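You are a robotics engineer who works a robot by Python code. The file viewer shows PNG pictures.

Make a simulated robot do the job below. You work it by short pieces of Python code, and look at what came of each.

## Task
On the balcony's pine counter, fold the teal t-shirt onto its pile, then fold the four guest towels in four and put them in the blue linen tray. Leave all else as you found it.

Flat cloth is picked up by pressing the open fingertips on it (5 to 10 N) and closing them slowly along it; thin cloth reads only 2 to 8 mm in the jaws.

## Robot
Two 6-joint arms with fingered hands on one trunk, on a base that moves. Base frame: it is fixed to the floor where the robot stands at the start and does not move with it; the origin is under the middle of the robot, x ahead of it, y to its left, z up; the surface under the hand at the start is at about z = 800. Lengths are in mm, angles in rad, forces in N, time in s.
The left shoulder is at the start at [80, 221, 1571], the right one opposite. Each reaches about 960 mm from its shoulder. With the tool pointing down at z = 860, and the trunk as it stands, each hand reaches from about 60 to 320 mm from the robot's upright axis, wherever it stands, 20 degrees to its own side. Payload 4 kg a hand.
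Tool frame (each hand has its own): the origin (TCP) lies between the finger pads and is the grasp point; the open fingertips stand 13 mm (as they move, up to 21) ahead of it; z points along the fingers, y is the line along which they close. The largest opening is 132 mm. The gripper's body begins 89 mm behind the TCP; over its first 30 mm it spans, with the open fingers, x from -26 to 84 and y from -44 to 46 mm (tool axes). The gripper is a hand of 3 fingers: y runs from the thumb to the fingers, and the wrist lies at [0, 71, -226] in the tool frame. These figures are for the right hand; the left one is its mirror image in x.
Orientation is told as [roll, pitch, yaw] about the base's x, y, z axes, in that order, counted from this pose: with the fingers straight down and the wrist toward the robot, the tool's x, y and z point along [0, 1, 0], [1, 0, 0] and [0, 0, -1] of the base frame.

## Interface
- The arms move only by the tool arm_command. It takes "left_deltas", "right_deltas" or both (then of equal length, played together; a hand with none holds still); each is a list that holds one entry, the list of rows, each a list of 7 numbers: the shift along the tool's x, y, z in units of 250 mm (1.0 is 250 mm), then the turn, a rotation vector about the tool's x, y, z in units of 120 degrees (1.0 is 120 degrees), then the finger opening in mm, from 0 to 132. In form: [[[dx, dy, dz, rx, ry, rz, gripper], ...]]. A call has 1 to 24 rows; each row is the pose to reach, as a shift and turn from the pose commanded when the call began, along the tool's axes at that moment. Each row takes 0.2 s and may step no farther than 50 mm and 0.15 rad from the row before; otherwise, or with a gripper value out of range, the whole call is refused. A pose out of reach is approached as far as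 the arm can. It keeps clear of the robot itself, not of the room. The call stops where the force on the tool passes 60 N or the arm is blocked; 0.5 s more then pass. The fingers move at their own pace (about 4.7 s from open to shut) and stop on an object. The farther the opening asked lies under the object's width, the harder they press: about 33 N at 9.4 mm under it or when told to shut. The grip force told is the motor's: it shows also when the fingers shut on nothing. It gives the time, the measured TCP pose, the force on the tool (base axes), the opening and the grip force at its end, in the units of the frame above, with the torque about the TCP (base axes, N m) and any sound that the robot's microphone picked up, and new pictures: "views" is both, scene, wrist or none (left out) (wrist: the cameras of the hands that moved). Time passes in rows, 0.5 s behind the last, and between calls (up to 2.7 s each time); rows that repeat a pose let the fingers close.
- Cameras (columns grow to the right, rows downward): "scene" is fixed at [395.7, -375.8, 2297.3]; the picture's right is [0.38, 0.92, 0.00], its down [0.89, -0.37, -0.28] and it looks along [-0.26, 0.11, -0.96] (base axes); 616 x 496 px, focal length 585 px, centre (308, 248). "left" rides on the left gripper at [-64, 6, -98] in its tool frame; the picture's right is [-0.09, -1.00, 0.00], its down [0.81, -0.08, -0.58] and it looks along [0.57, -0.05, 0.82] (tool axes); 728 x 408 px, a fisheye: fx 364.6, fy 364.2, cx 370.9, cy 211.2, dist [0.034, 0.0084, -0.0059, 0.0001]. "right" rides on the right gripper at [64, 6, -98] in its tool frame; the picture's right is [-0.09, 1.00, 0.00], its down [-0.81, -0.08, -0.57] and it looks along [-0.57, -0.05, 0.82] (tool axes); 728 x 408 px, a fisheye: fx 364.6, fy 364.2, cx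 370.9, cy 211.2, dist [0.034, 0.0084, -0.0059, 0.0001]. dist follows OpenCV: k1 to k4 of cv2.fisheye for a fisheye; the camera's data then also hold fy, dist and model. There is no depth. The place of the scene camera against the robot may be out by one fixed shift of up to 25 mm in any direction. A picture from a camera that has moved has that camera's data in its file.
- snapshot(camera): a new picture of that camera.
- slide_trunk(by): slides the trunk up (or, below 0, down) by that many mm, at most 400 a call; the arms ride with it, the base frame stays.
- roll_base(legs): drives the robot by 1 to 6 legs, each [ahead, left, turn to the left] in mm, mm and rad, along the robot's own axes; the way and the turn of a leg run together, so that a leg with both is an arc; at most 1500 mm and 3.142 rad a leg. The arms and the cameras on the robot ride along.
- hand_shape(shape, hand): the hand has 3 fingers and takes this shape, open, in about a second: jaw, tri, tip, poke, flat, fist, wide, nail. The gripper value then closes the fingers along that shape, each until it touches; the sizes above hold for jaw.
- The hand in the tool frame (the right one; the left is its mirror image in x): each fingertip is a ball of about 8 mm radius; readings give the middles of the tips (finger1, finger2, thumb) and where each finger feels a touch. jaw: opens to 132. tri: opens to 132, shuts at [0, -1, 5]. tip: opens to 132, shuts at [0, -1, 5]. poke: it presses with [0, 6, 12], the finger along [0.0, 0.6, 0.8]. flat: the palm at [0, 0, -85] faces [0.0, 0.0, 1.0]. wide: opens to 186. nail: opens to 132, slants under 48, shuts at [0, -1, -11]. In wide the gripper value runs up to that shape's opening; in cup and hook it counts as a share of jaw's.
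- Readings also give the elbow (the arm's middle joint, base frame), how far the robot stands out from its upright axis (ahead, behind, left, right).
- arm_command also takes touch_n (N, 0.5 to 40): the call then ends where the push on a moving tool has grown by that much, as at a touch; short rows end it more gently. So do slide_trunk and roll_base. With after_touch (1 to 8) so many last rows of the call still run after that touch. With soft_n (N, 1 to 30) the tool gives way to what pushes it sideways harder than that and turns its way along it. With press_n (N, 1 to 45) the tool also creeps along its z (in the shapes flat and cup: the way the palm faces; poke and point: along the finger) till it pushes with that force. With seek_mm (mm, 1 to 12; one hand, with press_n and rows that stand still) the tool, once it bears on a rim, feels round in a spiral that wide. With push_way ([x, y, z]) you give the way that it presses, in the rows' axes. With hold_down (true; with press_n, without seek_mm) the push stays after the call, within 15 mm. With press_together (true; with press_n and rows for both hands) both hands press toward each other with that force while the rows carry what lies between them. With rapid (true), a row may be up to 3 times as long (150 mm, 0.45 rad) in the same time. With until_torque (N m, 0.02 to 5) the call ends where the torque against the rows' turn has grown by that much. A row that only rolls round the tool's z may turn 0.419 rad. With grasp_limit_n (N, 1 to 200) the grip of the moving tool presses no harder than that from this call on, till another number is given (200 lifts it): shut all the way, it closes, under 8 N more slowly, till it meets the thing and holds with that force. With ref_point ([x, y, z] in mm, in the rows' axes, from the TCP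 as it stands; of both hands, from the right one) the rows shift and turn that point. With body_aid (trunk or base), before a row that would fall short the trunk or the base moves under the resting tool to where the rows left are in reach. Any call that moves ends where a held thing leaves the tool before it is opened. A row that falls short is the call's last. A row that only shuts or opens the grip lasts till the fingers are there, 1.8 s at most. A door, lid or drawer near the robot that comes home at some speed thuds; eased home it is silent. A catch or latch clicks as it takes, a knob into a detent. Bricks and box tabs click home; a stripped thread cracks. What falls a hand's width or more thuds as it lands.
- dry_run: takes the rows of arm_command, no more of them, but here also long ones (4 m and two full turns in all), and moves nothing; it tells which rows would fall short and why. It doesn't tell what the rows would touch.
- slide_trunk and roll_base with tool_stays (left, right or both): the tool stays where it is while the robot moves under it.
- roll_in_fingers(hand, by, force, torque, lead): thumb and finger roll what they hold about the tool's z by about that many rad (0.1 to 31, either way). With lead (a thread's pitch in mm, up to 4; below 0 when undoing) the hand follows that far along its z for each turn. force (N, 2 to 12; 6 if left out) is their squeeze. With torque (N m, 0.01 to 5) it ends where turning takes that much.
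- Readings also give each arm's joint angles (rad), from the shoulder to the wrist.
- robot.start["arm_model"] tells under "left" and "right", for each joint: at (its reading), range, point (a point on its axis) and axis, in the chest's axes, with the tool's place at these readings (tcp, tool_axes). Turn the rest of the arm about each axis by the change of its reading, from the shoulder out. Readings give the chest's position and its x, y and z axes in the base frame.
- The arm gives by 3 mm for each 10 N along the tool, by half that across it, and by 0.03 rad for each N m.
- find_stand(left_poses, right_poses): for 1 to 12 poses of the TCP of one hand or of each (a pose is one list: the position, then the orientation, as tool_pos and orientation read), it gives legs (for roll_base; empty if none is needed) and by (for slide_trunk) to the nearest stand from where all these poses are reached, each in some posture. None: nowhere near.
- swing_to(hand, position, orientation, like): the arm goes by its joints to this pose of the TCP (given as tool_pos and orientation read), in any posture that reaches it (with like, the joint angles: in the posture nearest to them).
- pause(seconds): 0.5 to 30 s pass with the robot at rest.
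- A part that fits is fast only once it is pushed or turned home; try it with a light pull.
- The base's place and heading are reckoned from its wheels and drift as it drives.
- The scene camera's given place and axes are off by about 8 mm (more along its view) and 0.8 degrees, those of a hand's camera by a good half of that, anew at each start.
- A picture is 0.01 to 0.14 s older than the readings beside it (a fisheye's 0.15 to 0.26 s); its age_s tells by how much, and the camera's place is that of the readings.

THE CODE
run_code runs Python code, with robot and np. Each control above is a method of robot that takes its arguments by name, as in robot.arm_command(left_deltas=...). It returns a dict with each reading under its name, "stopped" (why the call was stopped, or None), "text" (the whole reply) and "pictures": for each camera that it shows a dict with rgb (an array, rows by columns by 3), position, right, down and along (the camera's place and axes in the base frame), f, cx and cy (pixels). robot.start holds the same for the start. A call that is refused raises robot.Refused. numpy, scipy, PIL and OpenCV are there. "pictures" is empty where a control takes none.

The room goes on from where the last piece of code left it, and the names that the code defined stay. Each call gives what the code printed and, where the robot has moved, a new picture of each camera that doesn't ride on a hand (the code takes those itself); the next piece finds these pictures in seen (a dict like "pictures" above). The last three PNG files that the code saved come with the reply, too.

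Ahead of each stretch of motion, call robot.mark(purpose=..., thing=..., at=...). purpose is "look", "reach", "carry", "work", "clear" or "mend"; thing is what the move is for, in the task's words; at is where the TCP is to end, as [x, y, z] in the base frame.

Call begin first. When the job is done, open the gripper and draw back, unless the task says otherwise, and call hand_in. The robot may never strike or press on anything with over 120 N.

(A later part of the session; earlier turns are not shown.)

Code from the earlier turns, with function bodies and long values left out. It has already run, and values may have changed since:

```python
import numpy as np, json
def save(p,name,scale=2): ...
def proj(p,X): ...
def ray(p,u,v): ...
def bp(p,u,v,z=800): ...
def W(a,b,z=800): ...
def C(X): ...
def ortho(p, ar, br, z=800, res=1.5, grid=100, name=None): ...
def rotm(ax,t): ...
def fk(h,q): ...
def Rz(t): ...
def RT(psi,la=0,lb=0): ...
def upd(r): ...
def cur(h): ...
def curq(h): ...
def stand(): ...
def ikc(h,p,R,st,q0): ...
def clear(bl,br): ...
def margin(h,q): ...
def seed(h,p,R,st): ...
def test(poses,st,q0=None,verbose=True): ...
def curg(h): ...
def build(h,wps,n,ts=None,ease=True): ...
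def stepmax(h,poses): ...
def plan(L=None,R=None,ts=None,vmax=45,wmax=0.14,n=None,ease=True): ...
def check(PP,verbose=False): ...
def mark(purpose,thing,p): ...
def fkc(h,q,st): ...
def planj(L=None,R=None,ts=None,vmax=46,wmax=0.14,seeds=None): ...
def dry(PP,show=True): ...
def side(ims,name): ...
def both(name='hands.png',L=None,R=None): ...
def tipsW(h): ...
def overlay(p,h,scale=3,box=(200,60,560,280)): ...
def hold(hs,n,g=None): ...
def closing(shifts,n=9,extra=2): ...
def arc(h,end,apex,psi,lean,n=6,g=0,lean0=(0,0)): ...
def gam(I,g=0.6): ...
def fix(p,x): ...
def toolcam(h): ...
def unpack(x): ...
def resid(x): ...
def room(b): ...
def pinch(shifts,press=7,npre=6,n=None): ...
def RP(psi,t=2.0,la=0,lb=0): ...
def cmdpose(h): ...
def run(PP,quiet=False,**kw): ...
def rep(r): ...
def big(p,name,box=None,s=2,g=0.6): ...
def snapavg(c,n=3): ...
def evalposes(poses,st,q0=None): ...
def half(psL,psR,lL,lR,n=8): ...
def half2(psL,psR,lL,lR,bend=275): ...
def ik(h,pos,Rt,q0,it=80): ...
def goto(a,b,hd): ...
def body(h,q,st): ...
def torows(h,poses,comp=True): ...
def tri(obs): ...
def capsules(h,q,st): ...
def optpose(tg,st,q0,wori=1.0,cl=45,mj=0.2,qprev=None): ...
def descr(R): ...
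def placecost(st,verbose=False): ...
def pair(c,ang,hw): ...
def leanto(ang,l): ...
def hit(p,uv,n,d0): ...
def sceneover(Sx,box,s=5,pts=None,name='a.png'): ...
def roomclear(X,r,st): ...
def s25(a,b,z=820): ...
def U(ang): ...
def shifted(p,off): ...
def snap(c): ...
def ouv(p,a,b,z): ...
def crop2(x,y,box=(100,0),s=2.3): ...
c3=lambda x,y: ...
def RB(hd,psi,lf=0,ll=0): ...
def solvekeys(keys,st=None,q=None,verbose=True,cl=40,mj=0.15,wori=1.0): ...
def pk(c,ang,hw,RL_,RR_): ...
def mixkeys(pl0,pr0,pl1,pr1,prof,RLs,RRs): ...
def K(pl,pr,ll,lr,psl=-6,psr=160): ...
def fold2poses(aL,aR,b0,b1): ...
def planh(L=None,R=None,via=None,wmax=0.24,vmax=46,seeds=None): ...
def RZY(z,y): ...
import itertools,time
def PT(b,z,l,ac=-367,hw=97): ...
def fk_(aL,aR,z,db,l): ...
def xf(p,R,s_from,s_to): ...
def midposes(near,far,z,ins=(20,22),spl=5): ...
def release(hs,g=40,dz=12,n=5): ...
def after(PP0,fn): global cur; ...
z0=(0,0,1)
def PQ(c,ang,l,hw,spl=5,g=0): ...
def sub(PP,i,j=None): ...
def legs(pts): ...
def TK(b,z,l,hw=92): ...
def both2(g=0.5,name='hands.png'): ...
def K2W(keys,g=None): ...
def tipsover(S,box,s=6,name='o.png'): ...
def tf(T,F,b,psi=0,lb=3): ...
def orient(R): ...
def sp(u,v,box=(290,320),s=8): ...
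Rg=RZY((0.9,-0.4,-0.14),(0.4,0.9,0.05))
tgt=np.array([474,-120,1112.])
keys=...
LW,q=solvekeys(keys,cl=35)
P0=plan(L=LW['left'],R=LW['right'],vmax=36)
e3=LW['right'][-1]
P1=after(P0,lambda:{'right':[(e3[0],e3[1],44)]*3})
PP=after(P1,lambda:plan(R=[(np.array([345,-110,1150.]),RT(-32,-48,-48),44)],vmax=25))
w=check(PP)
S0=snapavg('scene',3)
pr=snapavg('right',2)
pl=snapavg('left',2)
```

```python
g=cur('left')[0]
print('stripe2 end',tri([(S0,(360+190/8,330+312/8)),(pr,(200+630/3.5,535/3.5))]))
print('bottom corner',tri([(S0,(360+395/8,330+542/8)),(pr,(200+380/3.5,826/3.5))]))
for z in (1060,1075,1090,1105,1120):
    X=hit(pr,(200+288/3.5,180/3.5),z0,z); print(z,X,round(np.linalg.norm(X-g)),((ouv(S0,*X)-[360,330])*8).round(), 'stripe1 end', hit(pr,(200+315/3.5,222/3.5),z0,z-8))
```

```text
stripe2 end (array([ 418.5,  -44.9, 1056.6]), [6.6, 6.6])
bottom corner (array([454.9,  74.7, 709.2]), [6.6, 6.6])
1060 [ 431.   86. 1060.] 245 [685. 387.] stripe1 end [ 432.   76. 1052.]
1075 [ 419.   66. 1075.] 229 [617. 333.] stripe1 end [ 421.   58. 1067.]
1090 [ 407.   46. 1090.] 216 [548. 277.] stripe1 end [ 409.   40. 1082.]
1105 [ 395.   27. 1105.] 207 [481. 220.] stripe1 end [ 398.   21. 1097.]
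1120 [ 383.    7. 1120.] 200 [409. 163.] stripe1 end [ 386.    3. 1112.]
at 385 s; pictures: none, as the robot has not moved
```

```python
pL,RL=cur('left')
for bb_,turn,az in ((20,35,-35),(20,50,-25),(80,50,-25),(-40,35,-40),(-40,50,-25),(80,65,-10),(20,65,-10)):
    Q=Rz(np.radians(turn)); H=np.array([450,bb_,1290.]); cpos=H+Q@np.array([-38,20,-228.])
    zz=np.array([np.cos(np.radians(az)),np.sin(np.radians(az)),-0.2]); Rg=RZY(zz,(np.sin(np.radians(az)),-np.cos(np.radians(az)),0))
    print(bb_,turn,az,end=' '); LW,q=solvekeys([{'left':(H,Q@RL),'right':(cpos+[0,0,20]+20*Rg[:,2],Rg)}],cl=30)
```

```text
20 35 -35 13 [('l', [450, 20, 1290], (40, -69, -47), [-0.8, 0.1, 2.1, -0.8, -1.9, 1.1]), ('r', [423, 3, 1078], (-125, -66, 45), [-1.1, 0.1, 1.3, 1.6, 0.9, 0.2])] 29
20 50 -25 20 [('l', [450, 20, 1290], (56, -61, -60), [-0.8, 0.1, 2.0, -0.8, -1.9, 1.3]), ('r', [428, -5, 1078], (-116, -74, 34), [-1.0, -0.0, 1.4, 1.5, 0.7, 0.3])] 30
80 50 -25 18 [('l', [450, 80, 1290], (56, -59, -61), [-0.7, 0.1, 2.1, -0.8, -1.9, 1.2]), ('r', [428, 55, 1078], (-115, -74, 33), [-1.1, 0.1, 1.3, 1.5, 0.8, 0.3])] 29
-40 35 -40 15 [('l', [450, -40, 1290], (41, -70, -46), [-0.9, 0.2, 2.0, -0.8, -1.9, 1.2]), ('r', [422, -58, 1078], (-130, -61, 51), [-1.0, -0.0, 1.4, 1.7, 1.0, 0.2])] 29
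-40 50 -25 22 [('l', [450, -40, 1290], (57, -62, -59), [-0.9, 0.2, 1.9, -0.9, -1.9, 1.4]), ('r', [428, -65, 1078], (-115, -73, 34), [-0.9, -0.2, 1.6, 1.6, 0.6, 0.2])] 30
80 65 -10 25 [('l', [450, 80, 1290], (72, -48, -71), [-0.7, 0.1, 2.0, -0.9, -1.9, 1.4]), ('r', [435, 51, 1078], (-100, -81, 13), [-1.0, -0.0, 1.4, 1.4, 0.4, 0.3])] 30
20 65 -10 28 [('l', [450, 20, 1290], (72, -51, -70), [-0.8, 0.2, 1.9, -0.9, -1.9, 1.5]), ('r', [435, -9, 1078], (-100, -79, 13), [-0.9, -0.2, 1.6, 1.5, 0.3, 0.2])] 30
at 385 s; pictures: none, as the robot has not moved
```

```python
def RAZ(az,pitch,h='right'):
    a=np.radians(az); zz=np.array([np.cos(a)*np.cos(np.radians(pitch)),np.sin(a)*np.cos(np.radians(pitch)),-np.sin(np.radians(pitch))])
    y=np.array([np.sin(a),-np.cos(a),0]); return RZY(zz,y if h=='right' else -y)
Q=Rz(np.radians(66)); H=np.array([462,45,1295.]); cpos=H+Q@np.array([-38,20,-228.]); print(cpos)
Rg=RAZ(-5,22); tgt=cpos+[0,0,20]+20*Rg[:,2]
keys=[{'left':((460,48,1298),Rz(np.radians(33))@RL),'right':((345,-45,1130),RAZ(22,22),44)},{'left':(H,Q@RL),'right':(tgt-85*Rg[:,2],Rg,44)},{'left':(H,Q@RL),'right':(tgt,Rg,44)}]
LW,q=solvekeys(keys,cl=30)
PP=plan(L=LW['left'][:2],R=LW['right'][:2],wmax=0.09)
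w=check(PP); dry(PP,True)
```

```text
[ 428.27309841   18.42000547 1067.        ]
11 [('l', [460, 48, 1298], (38, -69, -46), [-0.7, 0.1, 2.2, -0.7, -1.9, 1.0]), ('r', [345, -45, 1130], (-68, -63, -25), [-0.5, -0.5, 2.1, 1.1, -0.7, 0.7])] 62
32 [('l', [462, 45, 1295], (74, -48, -67), [-0.7, 0.2, 2.0, -0.8, -1.9, 1.5]), ('r', [368, 24, 1111], (-94, -82, -3), [-1.0, -0.3, 1.7, 1.3, 0.3, 0.5])] 29
28 [('l', [462, 45, 1295], (72, -50, -69), [-0.7, 0.2, 2.0, -0.9, -1.9, 1.5]), ('r', [447, 17, 1079], (-93, -73, -1), [-0.8, -0.2, 1.6, 2.7, 0.1, -0.9])] 30
rows 16 {'e': 96.49, 'clr': 17.13, 'm': 0.0, 'L': 219.0, 'B': 497.0, 'W': 275.0, 'Z': 283.0, 'dq': 1.49} {'left': array([-0.7,  0.2,  2. , -0.8, -1.9,  1.5]), 'right': array([-1.1, -0.3,  1.8, -1.7, -0.3,  3. ])}
dry: right hand would fall short: row 13, 14, 15, 16 (row 13: the arm can't take that pose from this posture; short by 8.0 mm and 0.052 rad; another posture of the arm reaches the last pose; with body_aid the robot looks for a place from which the rows are in reach)
left fingertips at the last pose, as now bent (base frame): [[448.0, -154.0, 1305.0], [436.0, -134.0, 1298.0], [441.0, -150.0, 1289.0]]
right fingertips at the last pose, as now bent (base frame): [[339.0, -160.0, 1119.0], [337.0, -155.0, 1095.0], [360.0, -101.0, 1114.0]]
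at 388 s; pictures: scene
```

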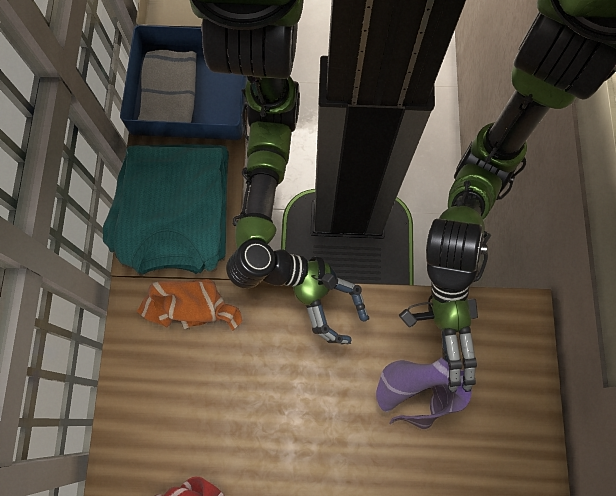

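```python
st=stand(); qc={h:curq(h) for h in ('left','right')}; out=[]
for a_,bb_,turn,mis,pit in itertools.product((460,520),(-160,-80,0),(55,70,85),(20,),(15,30)):
    Q=Rz(np.radians(turn)); H=np.array([a_,bb_,1290.]); cpos=H+Q@np.array([-38,20,-228.])
    ql,el=ikc('left',H,Q@RT(5,-76,-9),st,np.array([-0.8,0.2,0,2.0,-0.9,-1.8,1.5]))
    Rg=RAZ(turn-90+mis,pit); tgt=cpos+[0,0,20]+20*Rg[:,2]; o=[]
    for d in (70,0):
        qr,er=ikc('right',tgt-d*Rg[:,2],Rg,st,np.array([-0.5,-0.4,0,2.0,0.8,-0.6,0.7])); o.append((round(er),round(qr[5],2),round(clear(body('left',ql,st),body('right',qr,st)))))
    if el<12: print(a_,bb_,turn,pit,round(el),round(margin('left',ql),2),o)
```

```text
520 -160 55 15 3 0.0 [(0, np.float64(-0.1), 103), (0, np.float64(-0.17), 85)]
520 -160 55 30 3 0.0 [(0, np.float64(-0.52), 33), (0, np.float64(-0.49), 59)]
520 -160 70 15 0 0.08 [(0, np.float64(-0.62), 129), (0, np.float64(-0.64), 84)]
520 -160 70 30 0 0.08 [(0, np.float64(-0.84), 90), (0, np.float64(-0.81), 58)]
at 388 s; pictures: none, as the robot has not moved
```

```python
Q=Rz(np.radians(72)); H=np.array([520,-160,1290.]); RH=Q@RT(5,-76,-9); cpos=H+Q@np.array([-38,20,-222.]); print(cpos)
Rg=RAZ(0,20); tgt=cpos+[0,0,20]+20*Rg[:,2]
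keys=[{'left':((492,-50,1296),Rz(np.radians(36))@RT(5,-75,-9)),'right':((365,-160,1130),RAZ(24,21),44)},{'left':(H,RH),'right':(tgt-110*Rg[:,2],Rg,44)}]
LW,q=solvekeys(keys,cl=30,mj=0.1)
PP=plan(L=LW['left'],R=LW['right'],wmax=0.1,vmax=24)
w=check(PP)
if w['e']<2 and w['clr']>22 and dry(PP,True):
    mark('mend','purple guest towel',tgt-110*Rg[:,2]); run(PP)
    for i in range(3): S0=snap('scene')
    S0=snap('scene'); big(S0,'o.png',(220,300,400,490),5,0.7); pr=snap('right'); big(pr,'a.png',None,2,0.6)
```

```text
[ 489.23622389 -189.95980773 1068.        ]
10 [('l', [492, -50, 1296], (42, -65, -50), [-0.8, 0.3, 1.9, -0.8, -1.9, 1.2]), ('r', [365, -160, 1130], (-66, -63, -28), [0.1, -0.5, 2.1, 1.3, -1.3, 0.4])] 75
1 [('l', [520, -160, 1290], (77, -16, -74), [-0.8, 1.1, 0.4, -0.5, -1.9, 2.1]), ('r', [405, -190, 1119], (-90, -70, 0), [-0.1, -0.5, 2.1, 1.2, -0.7, 0.6])] 129
rows 19 {'e': 16.09, 'clr': 57.16, 'm': 0.0, 'L': 219.0, 'B': 388.0, 'W': 284.0, 'Z': 315.0, 'dq': 0.26} {'left': array([-0.8,  1.1,  0.4, -0.5, -1.9,  2.1]), 'right': array([-0.1, -0.5,  2.1,  1.2, -0.7,  0.6])}
at 388 s; pictures: none, as the robot has not moved
```

```python
Q=Rz(np.radians(70)); H=np.array([500,-135,1290.]); RH=Q@RT(5,-78,-9); cpos=H+Q@np.array([-38,20,-222.]); print(cpos)
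Rg=RAZ(2,22); tgt=cpos+[0,0,20]+20*Rg[:,2]
keys=[{'left':(H,RH),'right':(tgt-100*Rg[:,2],Rg,44)},{'left':(H,RH),'right':(tgt,Rg,44)}]
LW,q=solvekeys(keys,cl=30,mj=0.12,q={'left':np.array([-0.8,0.7,0,1.2,-0.7,-1.9,1.8]),'right':np.array([-0.1,-0.5,0,2.1,1.2,-0.7,0.6])})
PP=planj(L=LW['left'][:1],R=LW['right'][:1],wmax=0.1,vmax=26,seeds={'left':[q['left']],'right':[np.array([-0.1,-0.5,0,2.1,1.2,-0.7,0.6])]})
w=check(PP); dry(PP,True)
```

```text
[ 468.20938214 -163.86791672 1068.        ]
23 [('l', [500, -135, 1290], (81, -37, -76), [-0.9, 0.7, 1.2, -0.9, -1.9, 1.9]), ('r', [394, -166, 1118], (-88, -68, -2), [-0.2, -0.5, 2.1, 1.1, -0.6, 0.7])] 46
23 [('l', [500, -135, 1290], (81, -37, -76), [-0.9, 0.7, 1.2, -0.9, -1.9, 1.9]), ('r', [487, -163, 1081], (-88, -68, -2), [-0.2, -0.3, 1.8, 1.1, -0.7, 0.6])] 67
left path [(480, 39, 1285), (500, 23, 1271), (518, 0, 1260), (527, -32, 1257), (525, -67, 1263), (516, -98, 1274), (506, -124, 1285)] minz 1257
right path [(355, -111, 1146), (366, -114, 1141), (377, -119, 1135), (386, -129, 1129), (392, -140, 1124), (394, -152, 1121), (394, -162, 1119)] minz 1118
rows 15 {'e': 0.29, 'clr': 41.32, 'm': 0.11, 'L': 219.0, 'B': 433.0, 'W': 321.0, 'Z': 318.0, 'dq': 0.13} {'left': array([-0.9,  0.7,  1.2, -0.9, -1.9,  1.9]), 'right': array([-0.2, -0.5,  2.1,  1.1, -0.6,  0.7])}
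dry: every row is in reach
left fingertips at the last pose, as now bent (base frame): [[409.0, -333.0, 1300.0], [395.0, -314.0, 1293.0], [402.0, -329.0, 1284.0]]
right fingertips at the last pose, as now bent (base frame): [[289.0, -344.0, 1126.0], [281.0, -340.0, 1104.0], [307.0, -285.0, 1116.0]]
at 388 s; pictures: scene
```

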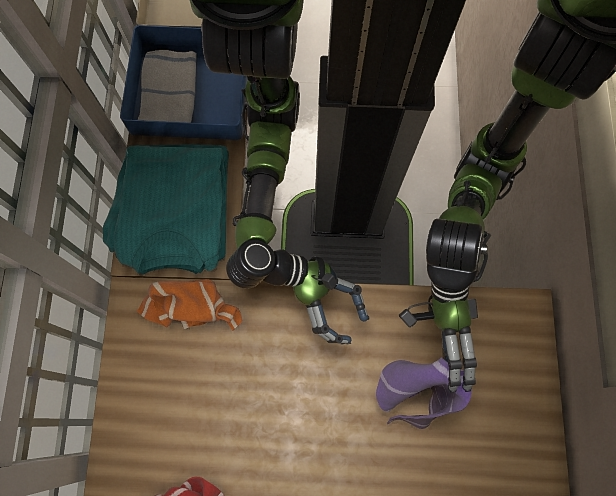

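```python
P1={h:list(PP[h]) for h in PP}; n=len(P1['left'])
P1['left']=[(np.array([p[0],p[1],max(p[2],1284+14*abs(1-2*(i+1)/n)**2 if i<n/2 else 1284)]),R,g) for i,(p,R,g) in enumerate(P1['left'])]
w=check(P1)
if w['e']<2 and w['clr']>22 and dry(P1,True):
    mark('mend','purple guest towel',P1['right'][-1][0]); run(P1)
    for i in range(3): S0=snap('scene')
    S0=snap('scene'); big(S0,'o.png',(220,300,400,490),5,0.7); pr=snap('right'); big(pr,'a.png',None,2,0.6)
```

```text
rows 15 {'e': 0.29, 'clr': 43.61, 'm': 0.07, 'L': 219.0, 'B': 433.0, 'W': 321.0, 'Z': 318.0, 'dq': 0.13} {'left': array([-0.9,  0.7,  1.2, -0.9, -1.9,  1.9]), 'right': array([-0.2, -0.5,  2.1,  1.1, -0.6,  0.7])}
dry: every row is in reach
left fingertips at the last pose, as now bent (base frame): [[409.0, -333.0, 1300.0], [395.0, -314.0, 1293.0], [402.0, -329.0, 1284.0]]
right fingertips at the last pose, as now bent (base frame): [[289.0, -344.0, 1126.0], [281.0, -340.0, 1104.0], [307.0, -285.0, 1116.0]]
t=391.7 stopped=None
  l p=[ 499.1 -136.3 1289.7] psi=136 z=[ 0.45  0.89 -0.1 ] F=[-4.   0.3  2.8] w=7.8 gf=33.0
  r p=[ 394.3 -166.1 1116.6] psi=-88 z=[ 0.93  0.04 -0.38] F=[-1.1  0.5  0.2] w=44.7 gf=0.1
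at 393 s; pictures: scene, o.png, a.png
```

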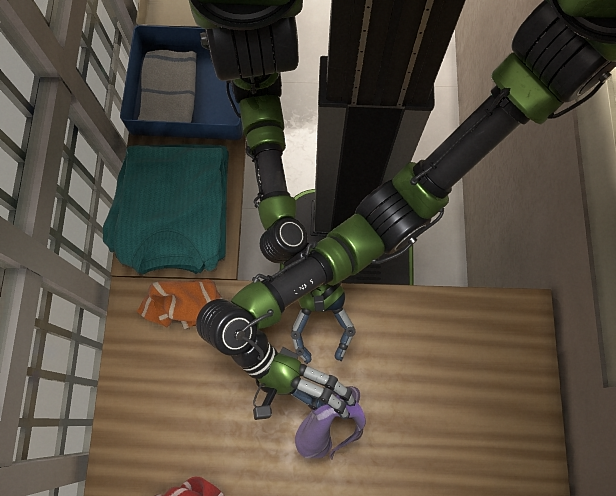

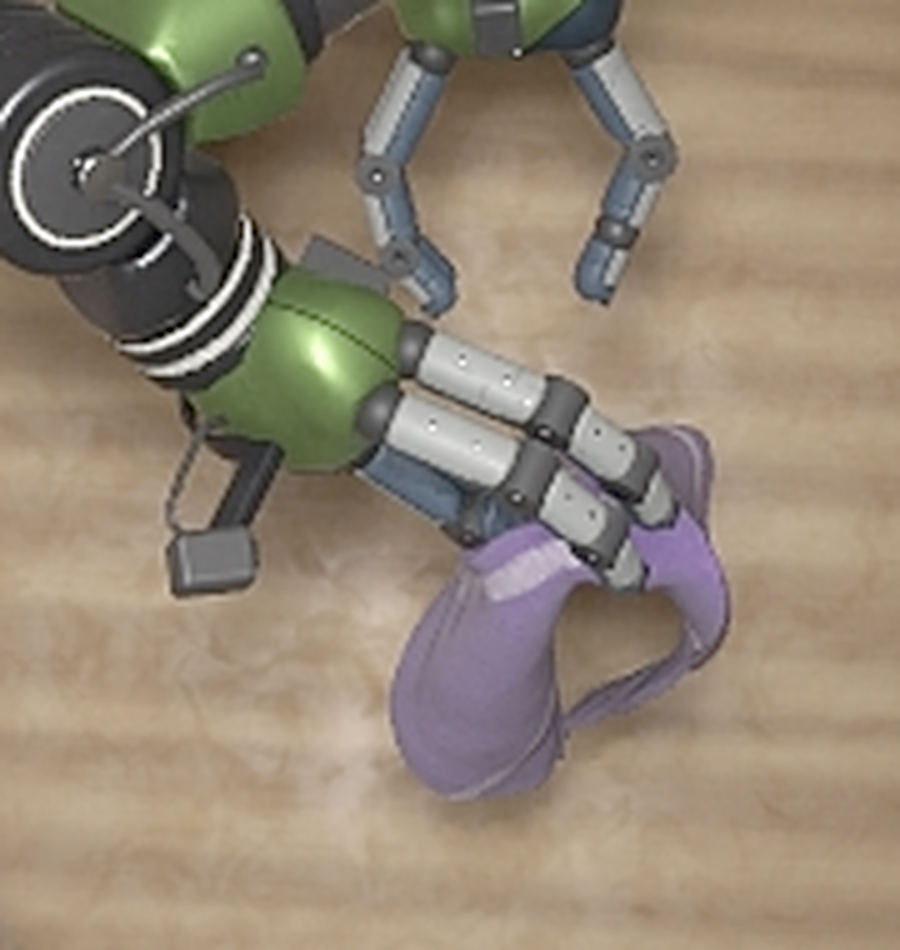

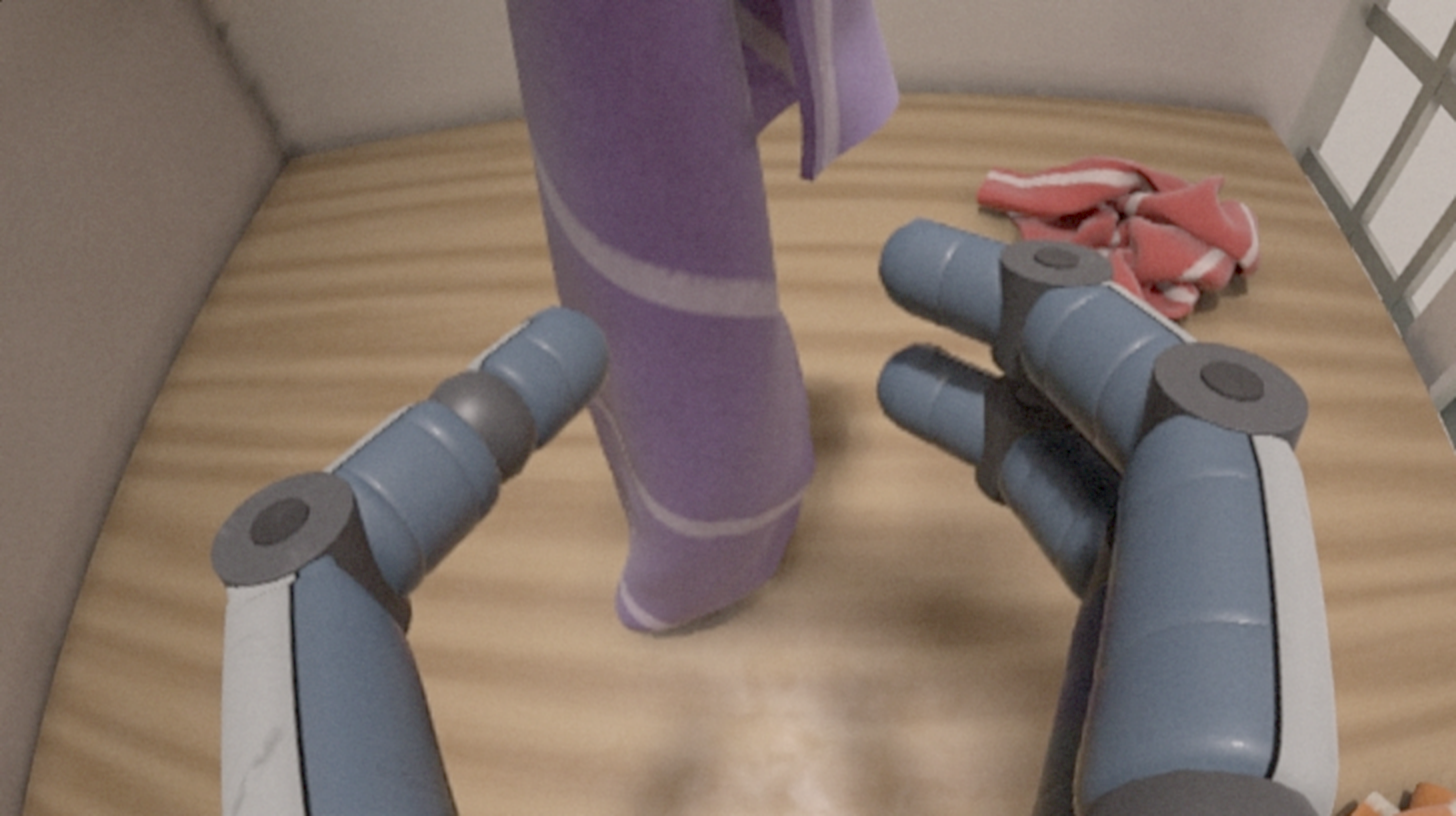

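```python
g=cur('left')[0]; prA=snapavg('right',2); big(prA,'a.png',(330,0,480,120),7,0.6)
for a in (450,465,480,495,510,525):
    X=hit(prA,(808/2,178/2),(1,0,0),a); print(X,round(np.linalg.norm(X-g)),((ouv(S0,*X)-[220,300])*5).round())
pl=snapavg('left',2); big(pl,'b.png',(300,0,728,408),2,0.6)
```

```text
[ 450. -178. 1107.] 194 [479. 417.]
[ 465. -179. 1095.] 202 [475. 457.]
[ 480. -179. 1083.] 212 [474. 498.]
[ 495. -180. 1071.] 223 [470. 537.]
[ 510. -180. 1059.] 235 [469. 577.]
[ 525. -181. 1047.] 248 [465. 615.]
at 397 s; pictures: a.png, b.png
```

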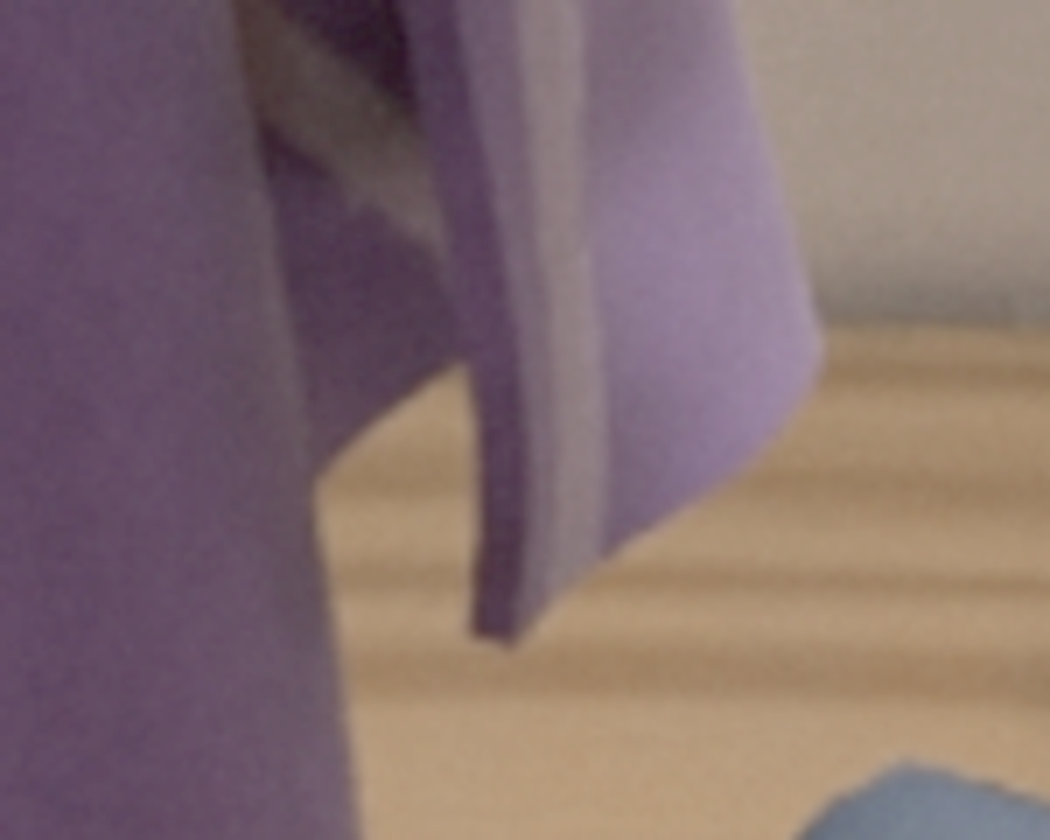

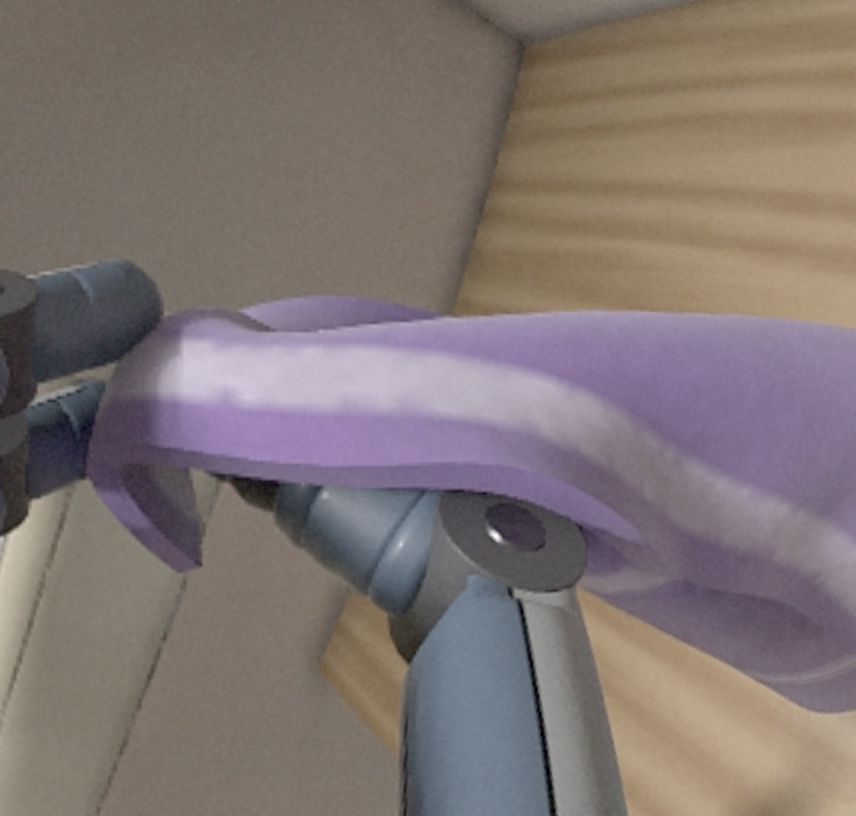

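```python
Rg=RAZ(-4,20); pL,RL=cur('left')
keys=[{'left':(pL,RL),'right':((452,-177,1108),Rg,36)}]
LW,q=solvekeys(keys,cl=30,mj=0.1,wori={'left':5,'right':1})
PP=plan(R=LW['right'],vmax=20,wmax=0.07); w=check(PP)
if w['e']<2 and w['clr']>22 and dry(PP,False):
    mark('mend','purple guest towel',[452,-177,1108]); run(PP)
    prB=snapavg('right',2); big(prB,'a.png',None,2,0.6)
```

```text
0 [('l', [499, -136, 1290], (81, -38, -75), [-0.9, 0.7, 1.2, -0.9, -1.9, 1.9]), ('r', [452, -177, 1108], (-94, -70, 5), [-0.2, -0.4, 2.0, 1.0, -0.5, 0.7])] 43
rows 4 {'e': 0.26, 'clr': 42.77, 'm': 0.5, 'L': 219.0, 'B': 446.0, 'W': 322.0, 'Z': 305.0, 'dq': 0.04} {'right': array([-0.2, -0.4,  2. ,  1. , -0.5,  0.7])}
t=400.5 stopped=None
  l p=[ 499.2 -136.4 1290. ] psi=137 z=[ 0.44  0.89 -0.09] F=[-4.   0.6  2.9] w=7.8 gf=32.9
  r p=[ 451.5 -176.7 1107.9] psi=-94 z=[ 0.94 -0.07 -0.34] F=[-1.3  0.4  0.4] w=34.8 gf=0.0
at 401 s; pictures: scene, a.png
```

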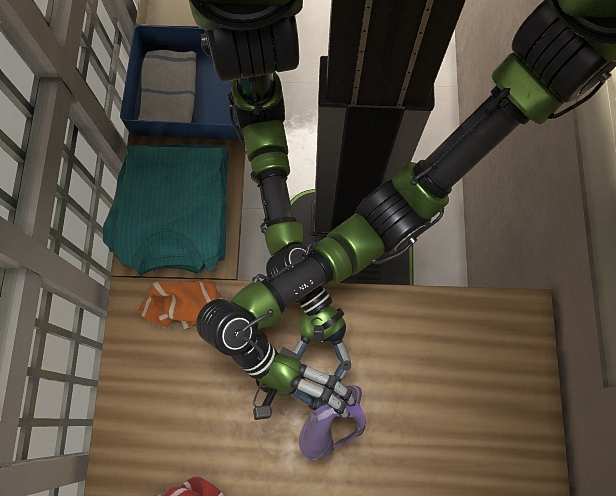

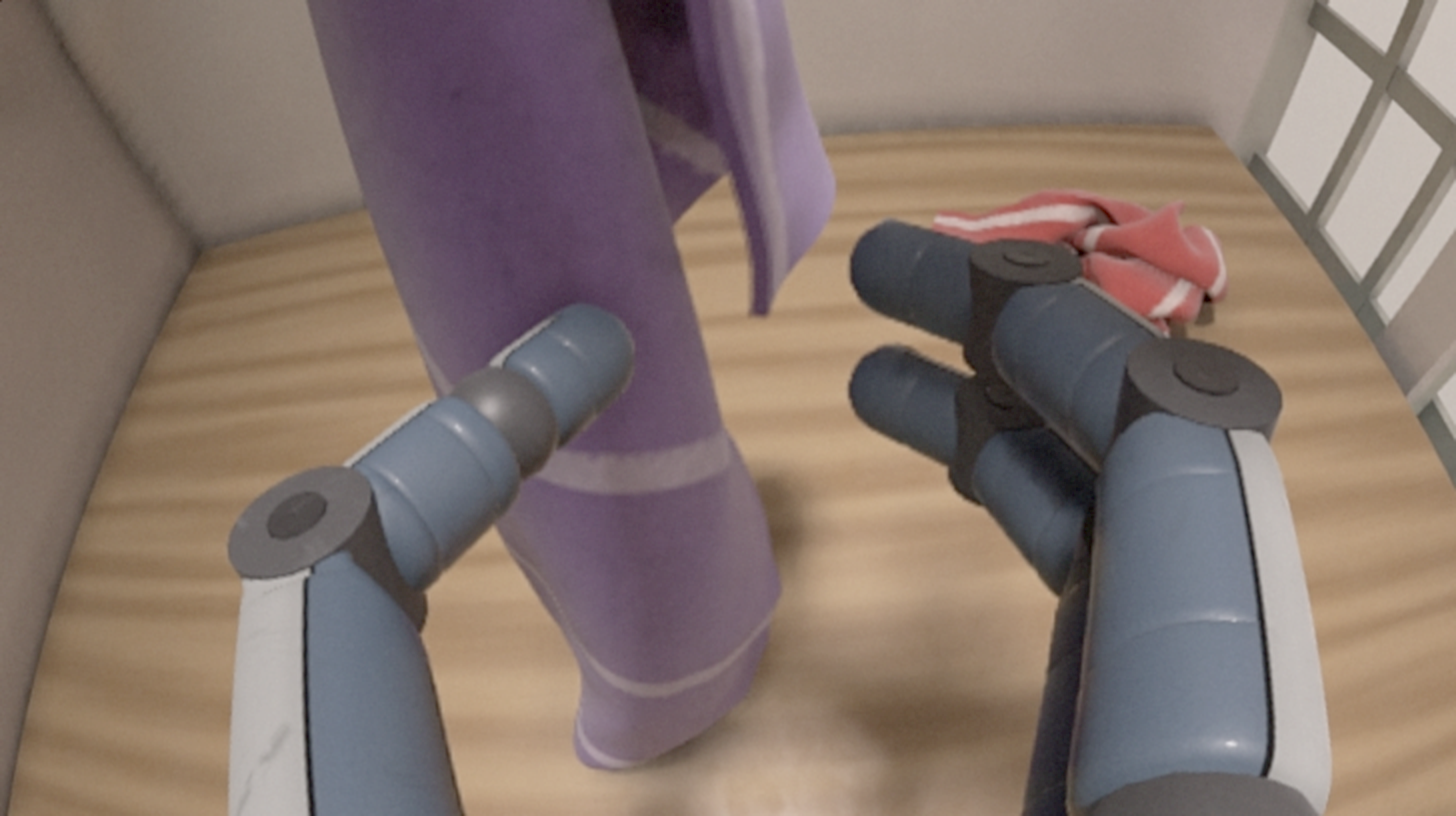

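```python
c,res=tri([(prA,(330+497/7,642/7)),(prB,(760/2,315/2))]); print(c,res,np.linalg.norm(c-g))
print('stripe end',tri([(prA,(330+578/7,578/7)),(prB,(779/2,288/2))]),'lobe',tri([(prA,(330+822/7,355/7)),(prB,(836/2,190/2))]))
prC=snap('right'); side([big(prB,None,(320,40,440,180),5,0.6),big(prC,None,(320,40,440,180),5,0.6)],'a.png')
```

```text
[ 492.9 -179.2 1071.4] [1.7, 1.7] 222.56039843501554
stripe end (array([ 501.4, -185.7, 1071.3]), [0.8, 0.8]) lobe (array([ 549.6, -211.4, 1062.7]), [1.7, 1.7])
at 401 s; pictures: a.png
```

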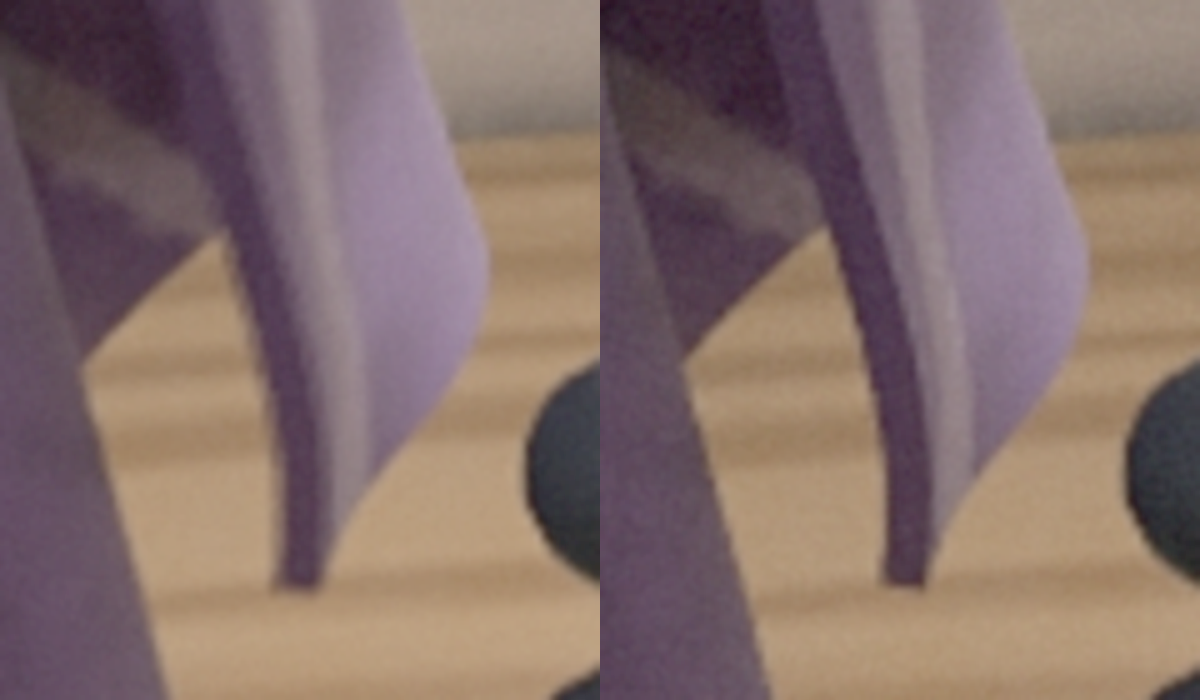

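```python
Rg=RAZ(-8,18); tgt=np.array([514,-187,1089.])
keys=[{'left':(pL,RL),'right':((485,-183,1098),RAZ(-6,19),22)},{'left':(pL,RL),'right':(tgt,Rg,22)}]
LW,q=solvekeys(keys,cl=30,mj=0.1,wori={'left':5,'right':1})
PP=plan(R=LW['right'],vmax=16,wmax=0.07); w=check(PP)
if w['e']<2 and w['clr']>22 and dry(PP,False):
    mark('mend','purple guest towel',tgt); run(PP)
    prB=snap('right'); big(prB,'a.png',None,2,0.6)
```

```text
0 [('l', [499, -136, 1290], (81, -38, -75), [-0.9, 0.7, 1.2, -0.9, -1.9, 1.9]), ('r', [485, -183, 1098], (-96, -71, 7), [-0.2, -0.3, 1.9, 1.0, -0.5, 0.7])] 54
0 [('l', [499, -136, 1290], (81, -38, -75), [-0.9, 0.7, 1.2, -0.9, -1.9, 1.9]), ('r', [514, -187, 1089], (-98, -71, 10), [-0.2, -0.2, 1.8, 1.1, -0.4, 0.6])] 48
rows 6 {'e': 0.25, 'clr': 44.45, 'm': 0.63, 'L': 220.0, 'B': 444.0, 'W': 321.0, 'Z': 282.0, 'dq': 0.04} {'right': array([-0.2, -0.2,  1.8,  1.1, -0.4,  0.6])}
t=402.6 stopped=None
  l p=[ 499.3 -136.3 1290. ] psi=137 z=[ 0.44  0.89 -0.09] F=[-3.7  0.4  2.7] w=7.8 gf=32.8
  r p=[ 514.1 -187.6 1089.9] psi=-98 z=[ 0.94 -0.13 -0.31] F=[-1.5  0.5  0.1] w=21.0 gf=0.0
at 403 s; pictures: scene, a.png
```

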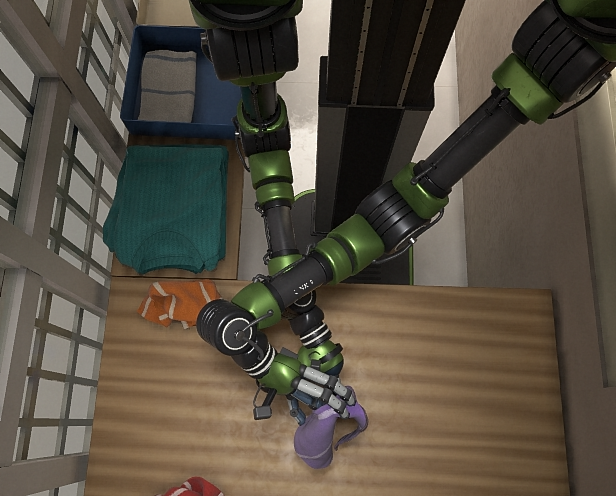

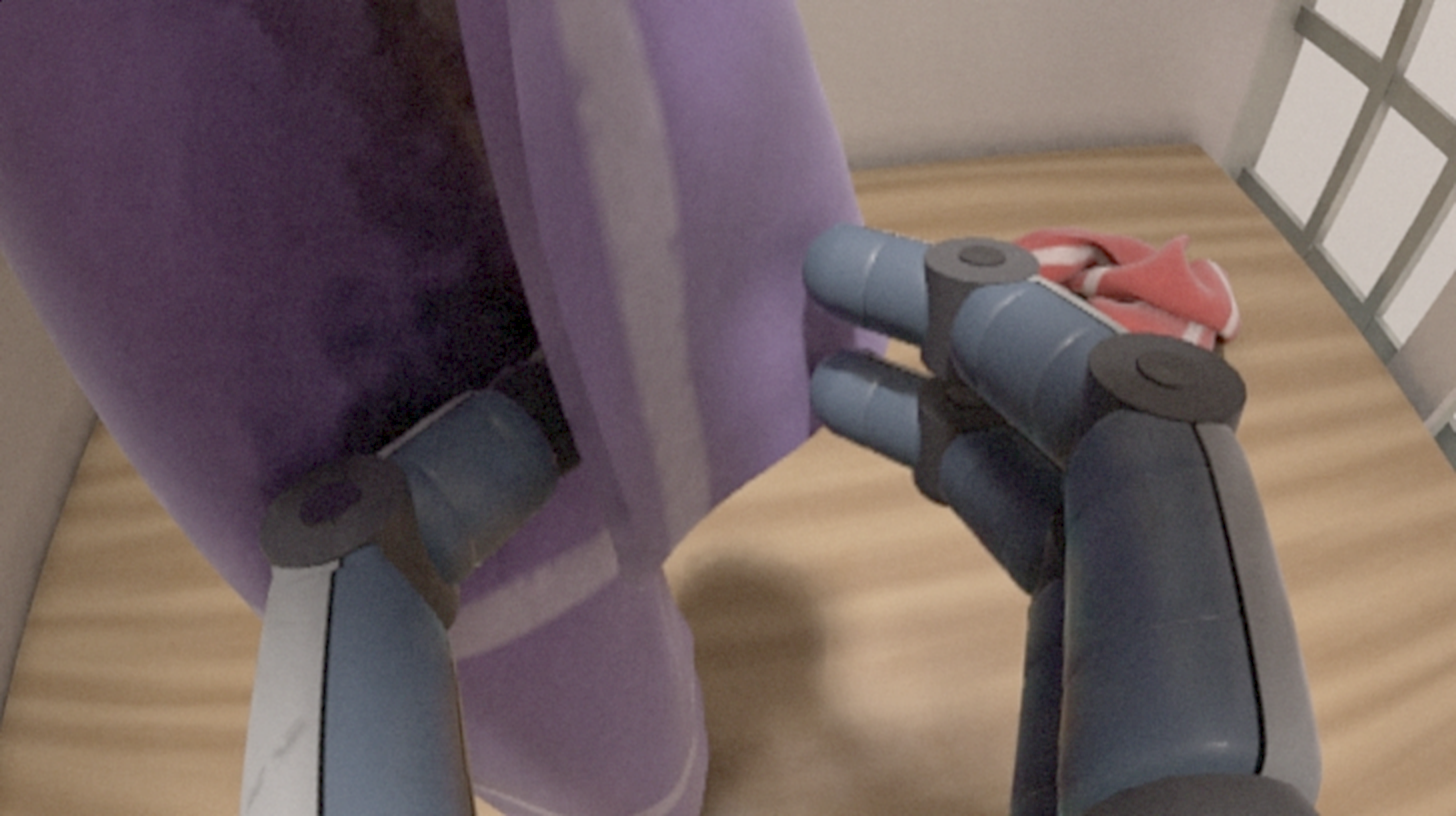

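```python
run(closing({'right':(0,0)},3,2)); prB=snap('right'); big(prB,'a.png',None,2,0.6)
```

```text
t=407.4 stopped=None
  l p=[ 499.4 -136.4 1289.9] psi=137 z=[ 0.44  0.89 -0.09] F=[-3.8  0.3  3. ] w=7.8 gf=33.0
  r p=[ 514.3 -187.2 1089.2] psi=-98 z=[ 0.94 -0.13 -0.31] F=[-1.6  0.2  0.3] w=11.7 gf=33.6
at 408 s; pictures: scene, a.png
```

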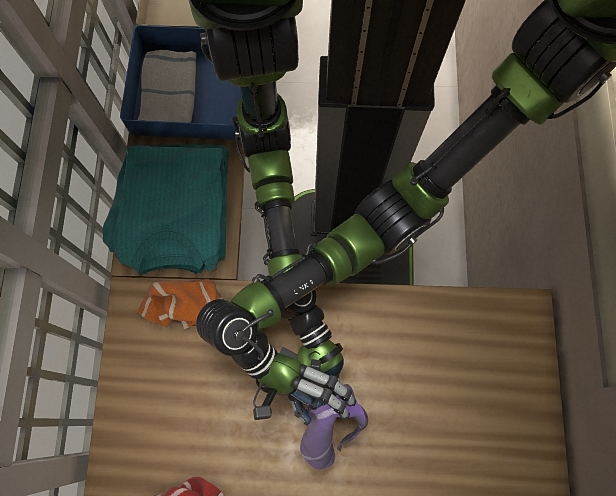

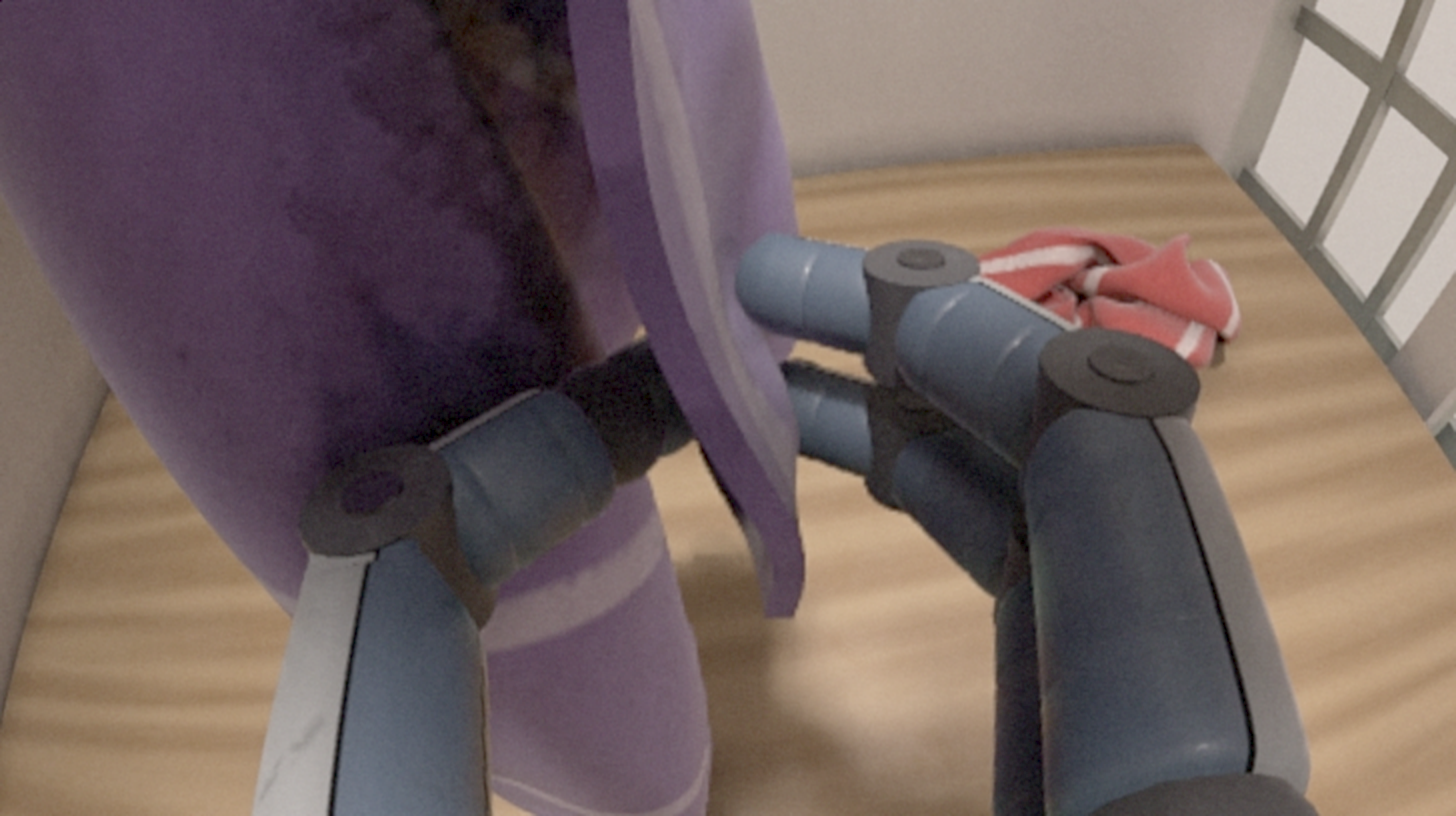

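```python
keys=[{'left':((522,-70,1282),Rz(np.radians(48))@RT(5,-80,-9)),'right':((510,-150,1094),RAZ(8,20))},
      {'left':((500,0,1290),Rz(np.radians(22))@RT(5,-78,-9)),'right':((485,-112,1116),RT(-55,-62,-25))},
      {'left':((455,45,1296),RT(4,-76,-12)),'right':((442,-110,1157),RT(-22,-58,-30))},
      {'left':((420,52,1290),RT(0,-78,-10)),'right':((410,-140,1203),RT(-6,-68,-12))},
      {'left':((392,52,1276),RT(0,-81,-12)),'right':((392,-161,1276),RT(0,-88,8))}]
LW,q=solvekeys(keys,cl=32,mj=0.13)
PP=plan(L=LW['left'],R=LW['right'],vmax=36)
print([round(np.linalg.norm(a[0]-b[0])) for a,b in zip(PP['left'],PP['right'])])
w=check(PP)
if w['e']<3 and w['clr']>18 and dry(PP,True):
    mark('work','purple guest towel',[392,52,1276]); run(PP)
    S0=snap('scene'); big(S0,'o.png',(230,230,500,460),4,0.8); both()
```

```text
10 [('l', [522, -70, 1282], (55, -55, -63), [-0.8, 0.5, 1.5, -0.8, -1.9, 1.4]), ('r', [510, -150, 1094], (-82, -72, -11), [-0.1, -0.2, 1.7, 1.3, -0.8, 0.4])] 32
1 [('l', [500, 0, 1290], (27, -70, -37), [-0.7, 0.2, 2.0, -0.7, -1.9, 0.9]), ('r', [485, -112, 1116], (-55, -62, -25), [-0.1, -0.2, 1.9, 1.0, -1.2, 0.5])] 58
0 [('l', [455, 45, 1296], (4, -76, -12), [-0.5, -0.1, 2.4, -0.5, -1.8, 0.4]), ('r', [442, -110, 1157], (-22, -58, -30), [-0.2, -0.2, 2.1, 0.7, -1.5, 0.3])] 61
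5 [('l', [420, 52, 1290], (2, -79, -16), [-0.7, -0.2, 2.4, -0.6, -1.8, 0.5]), ('r', [410, -140, 1203], (-6, -68, -12), [-0.4, -0.3, 2.4, 0.1, -1.5, 0.4])] 35
11 [('l', [392, 52, 1276], (-2, -87, -13), [-0.7, -0.4, 2.4, -0.7, -1.6, 0.6]), ('r', [392, -161, 1276], (8, -93, -3), [-0.7, -0.5, 2.4, -0.6, -1.2, 0.5])] 31
[206, 205, 204, 204, 204, 204, 205, 206, 206, 206, 207, 210, 211, 211, 208, 206, 208, 210, 211, 210, 210, 209, 209, 210, 211, 213]
rows 26 {'e': 0.3, 'clr': 29.82, 'm': 0.11, 'L': 154.0, 'B': 438.0, 'W': 286.0, 'Z': 282.0, 'dq': 0.15} {'left': array([-0.8, -0.4,  2.4, -0.7, -1.6,  0.6]), 'right': array([-0.7, -0.5,  2.4, -0.6, -1.3,  0.5])}
dry: every row is in reach
left fingertips at the last pose, as now bent (base frame): [[378.0, -125.0, 1280.0], [386.0, -103.0, 1286.0], [379.0, -111.0, 1270.0]]
right fingertips at the last pose, as now bent (base frame): [[299.0, -296.0, 1282.0], [290.0, -317.0, 1286.0], [292.0, -307.0, 1270.0]]
t=416.0 stopped=None
  l p=[ 391.    52.  1276.8] psi=-68 z=[ 0.99  0.15 -0.05] F=[-3.4 -2.   2.8] w=7.5 gf=33.2
  r p=[ 392.5 -161.6 1276.2] psi=116 z=[1.   0.03 0.05] F=[-2.1  0.2 -0.7] w=8.7 gf=32.9
at 417 s; pictures: scene, o.png, hands.png
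```

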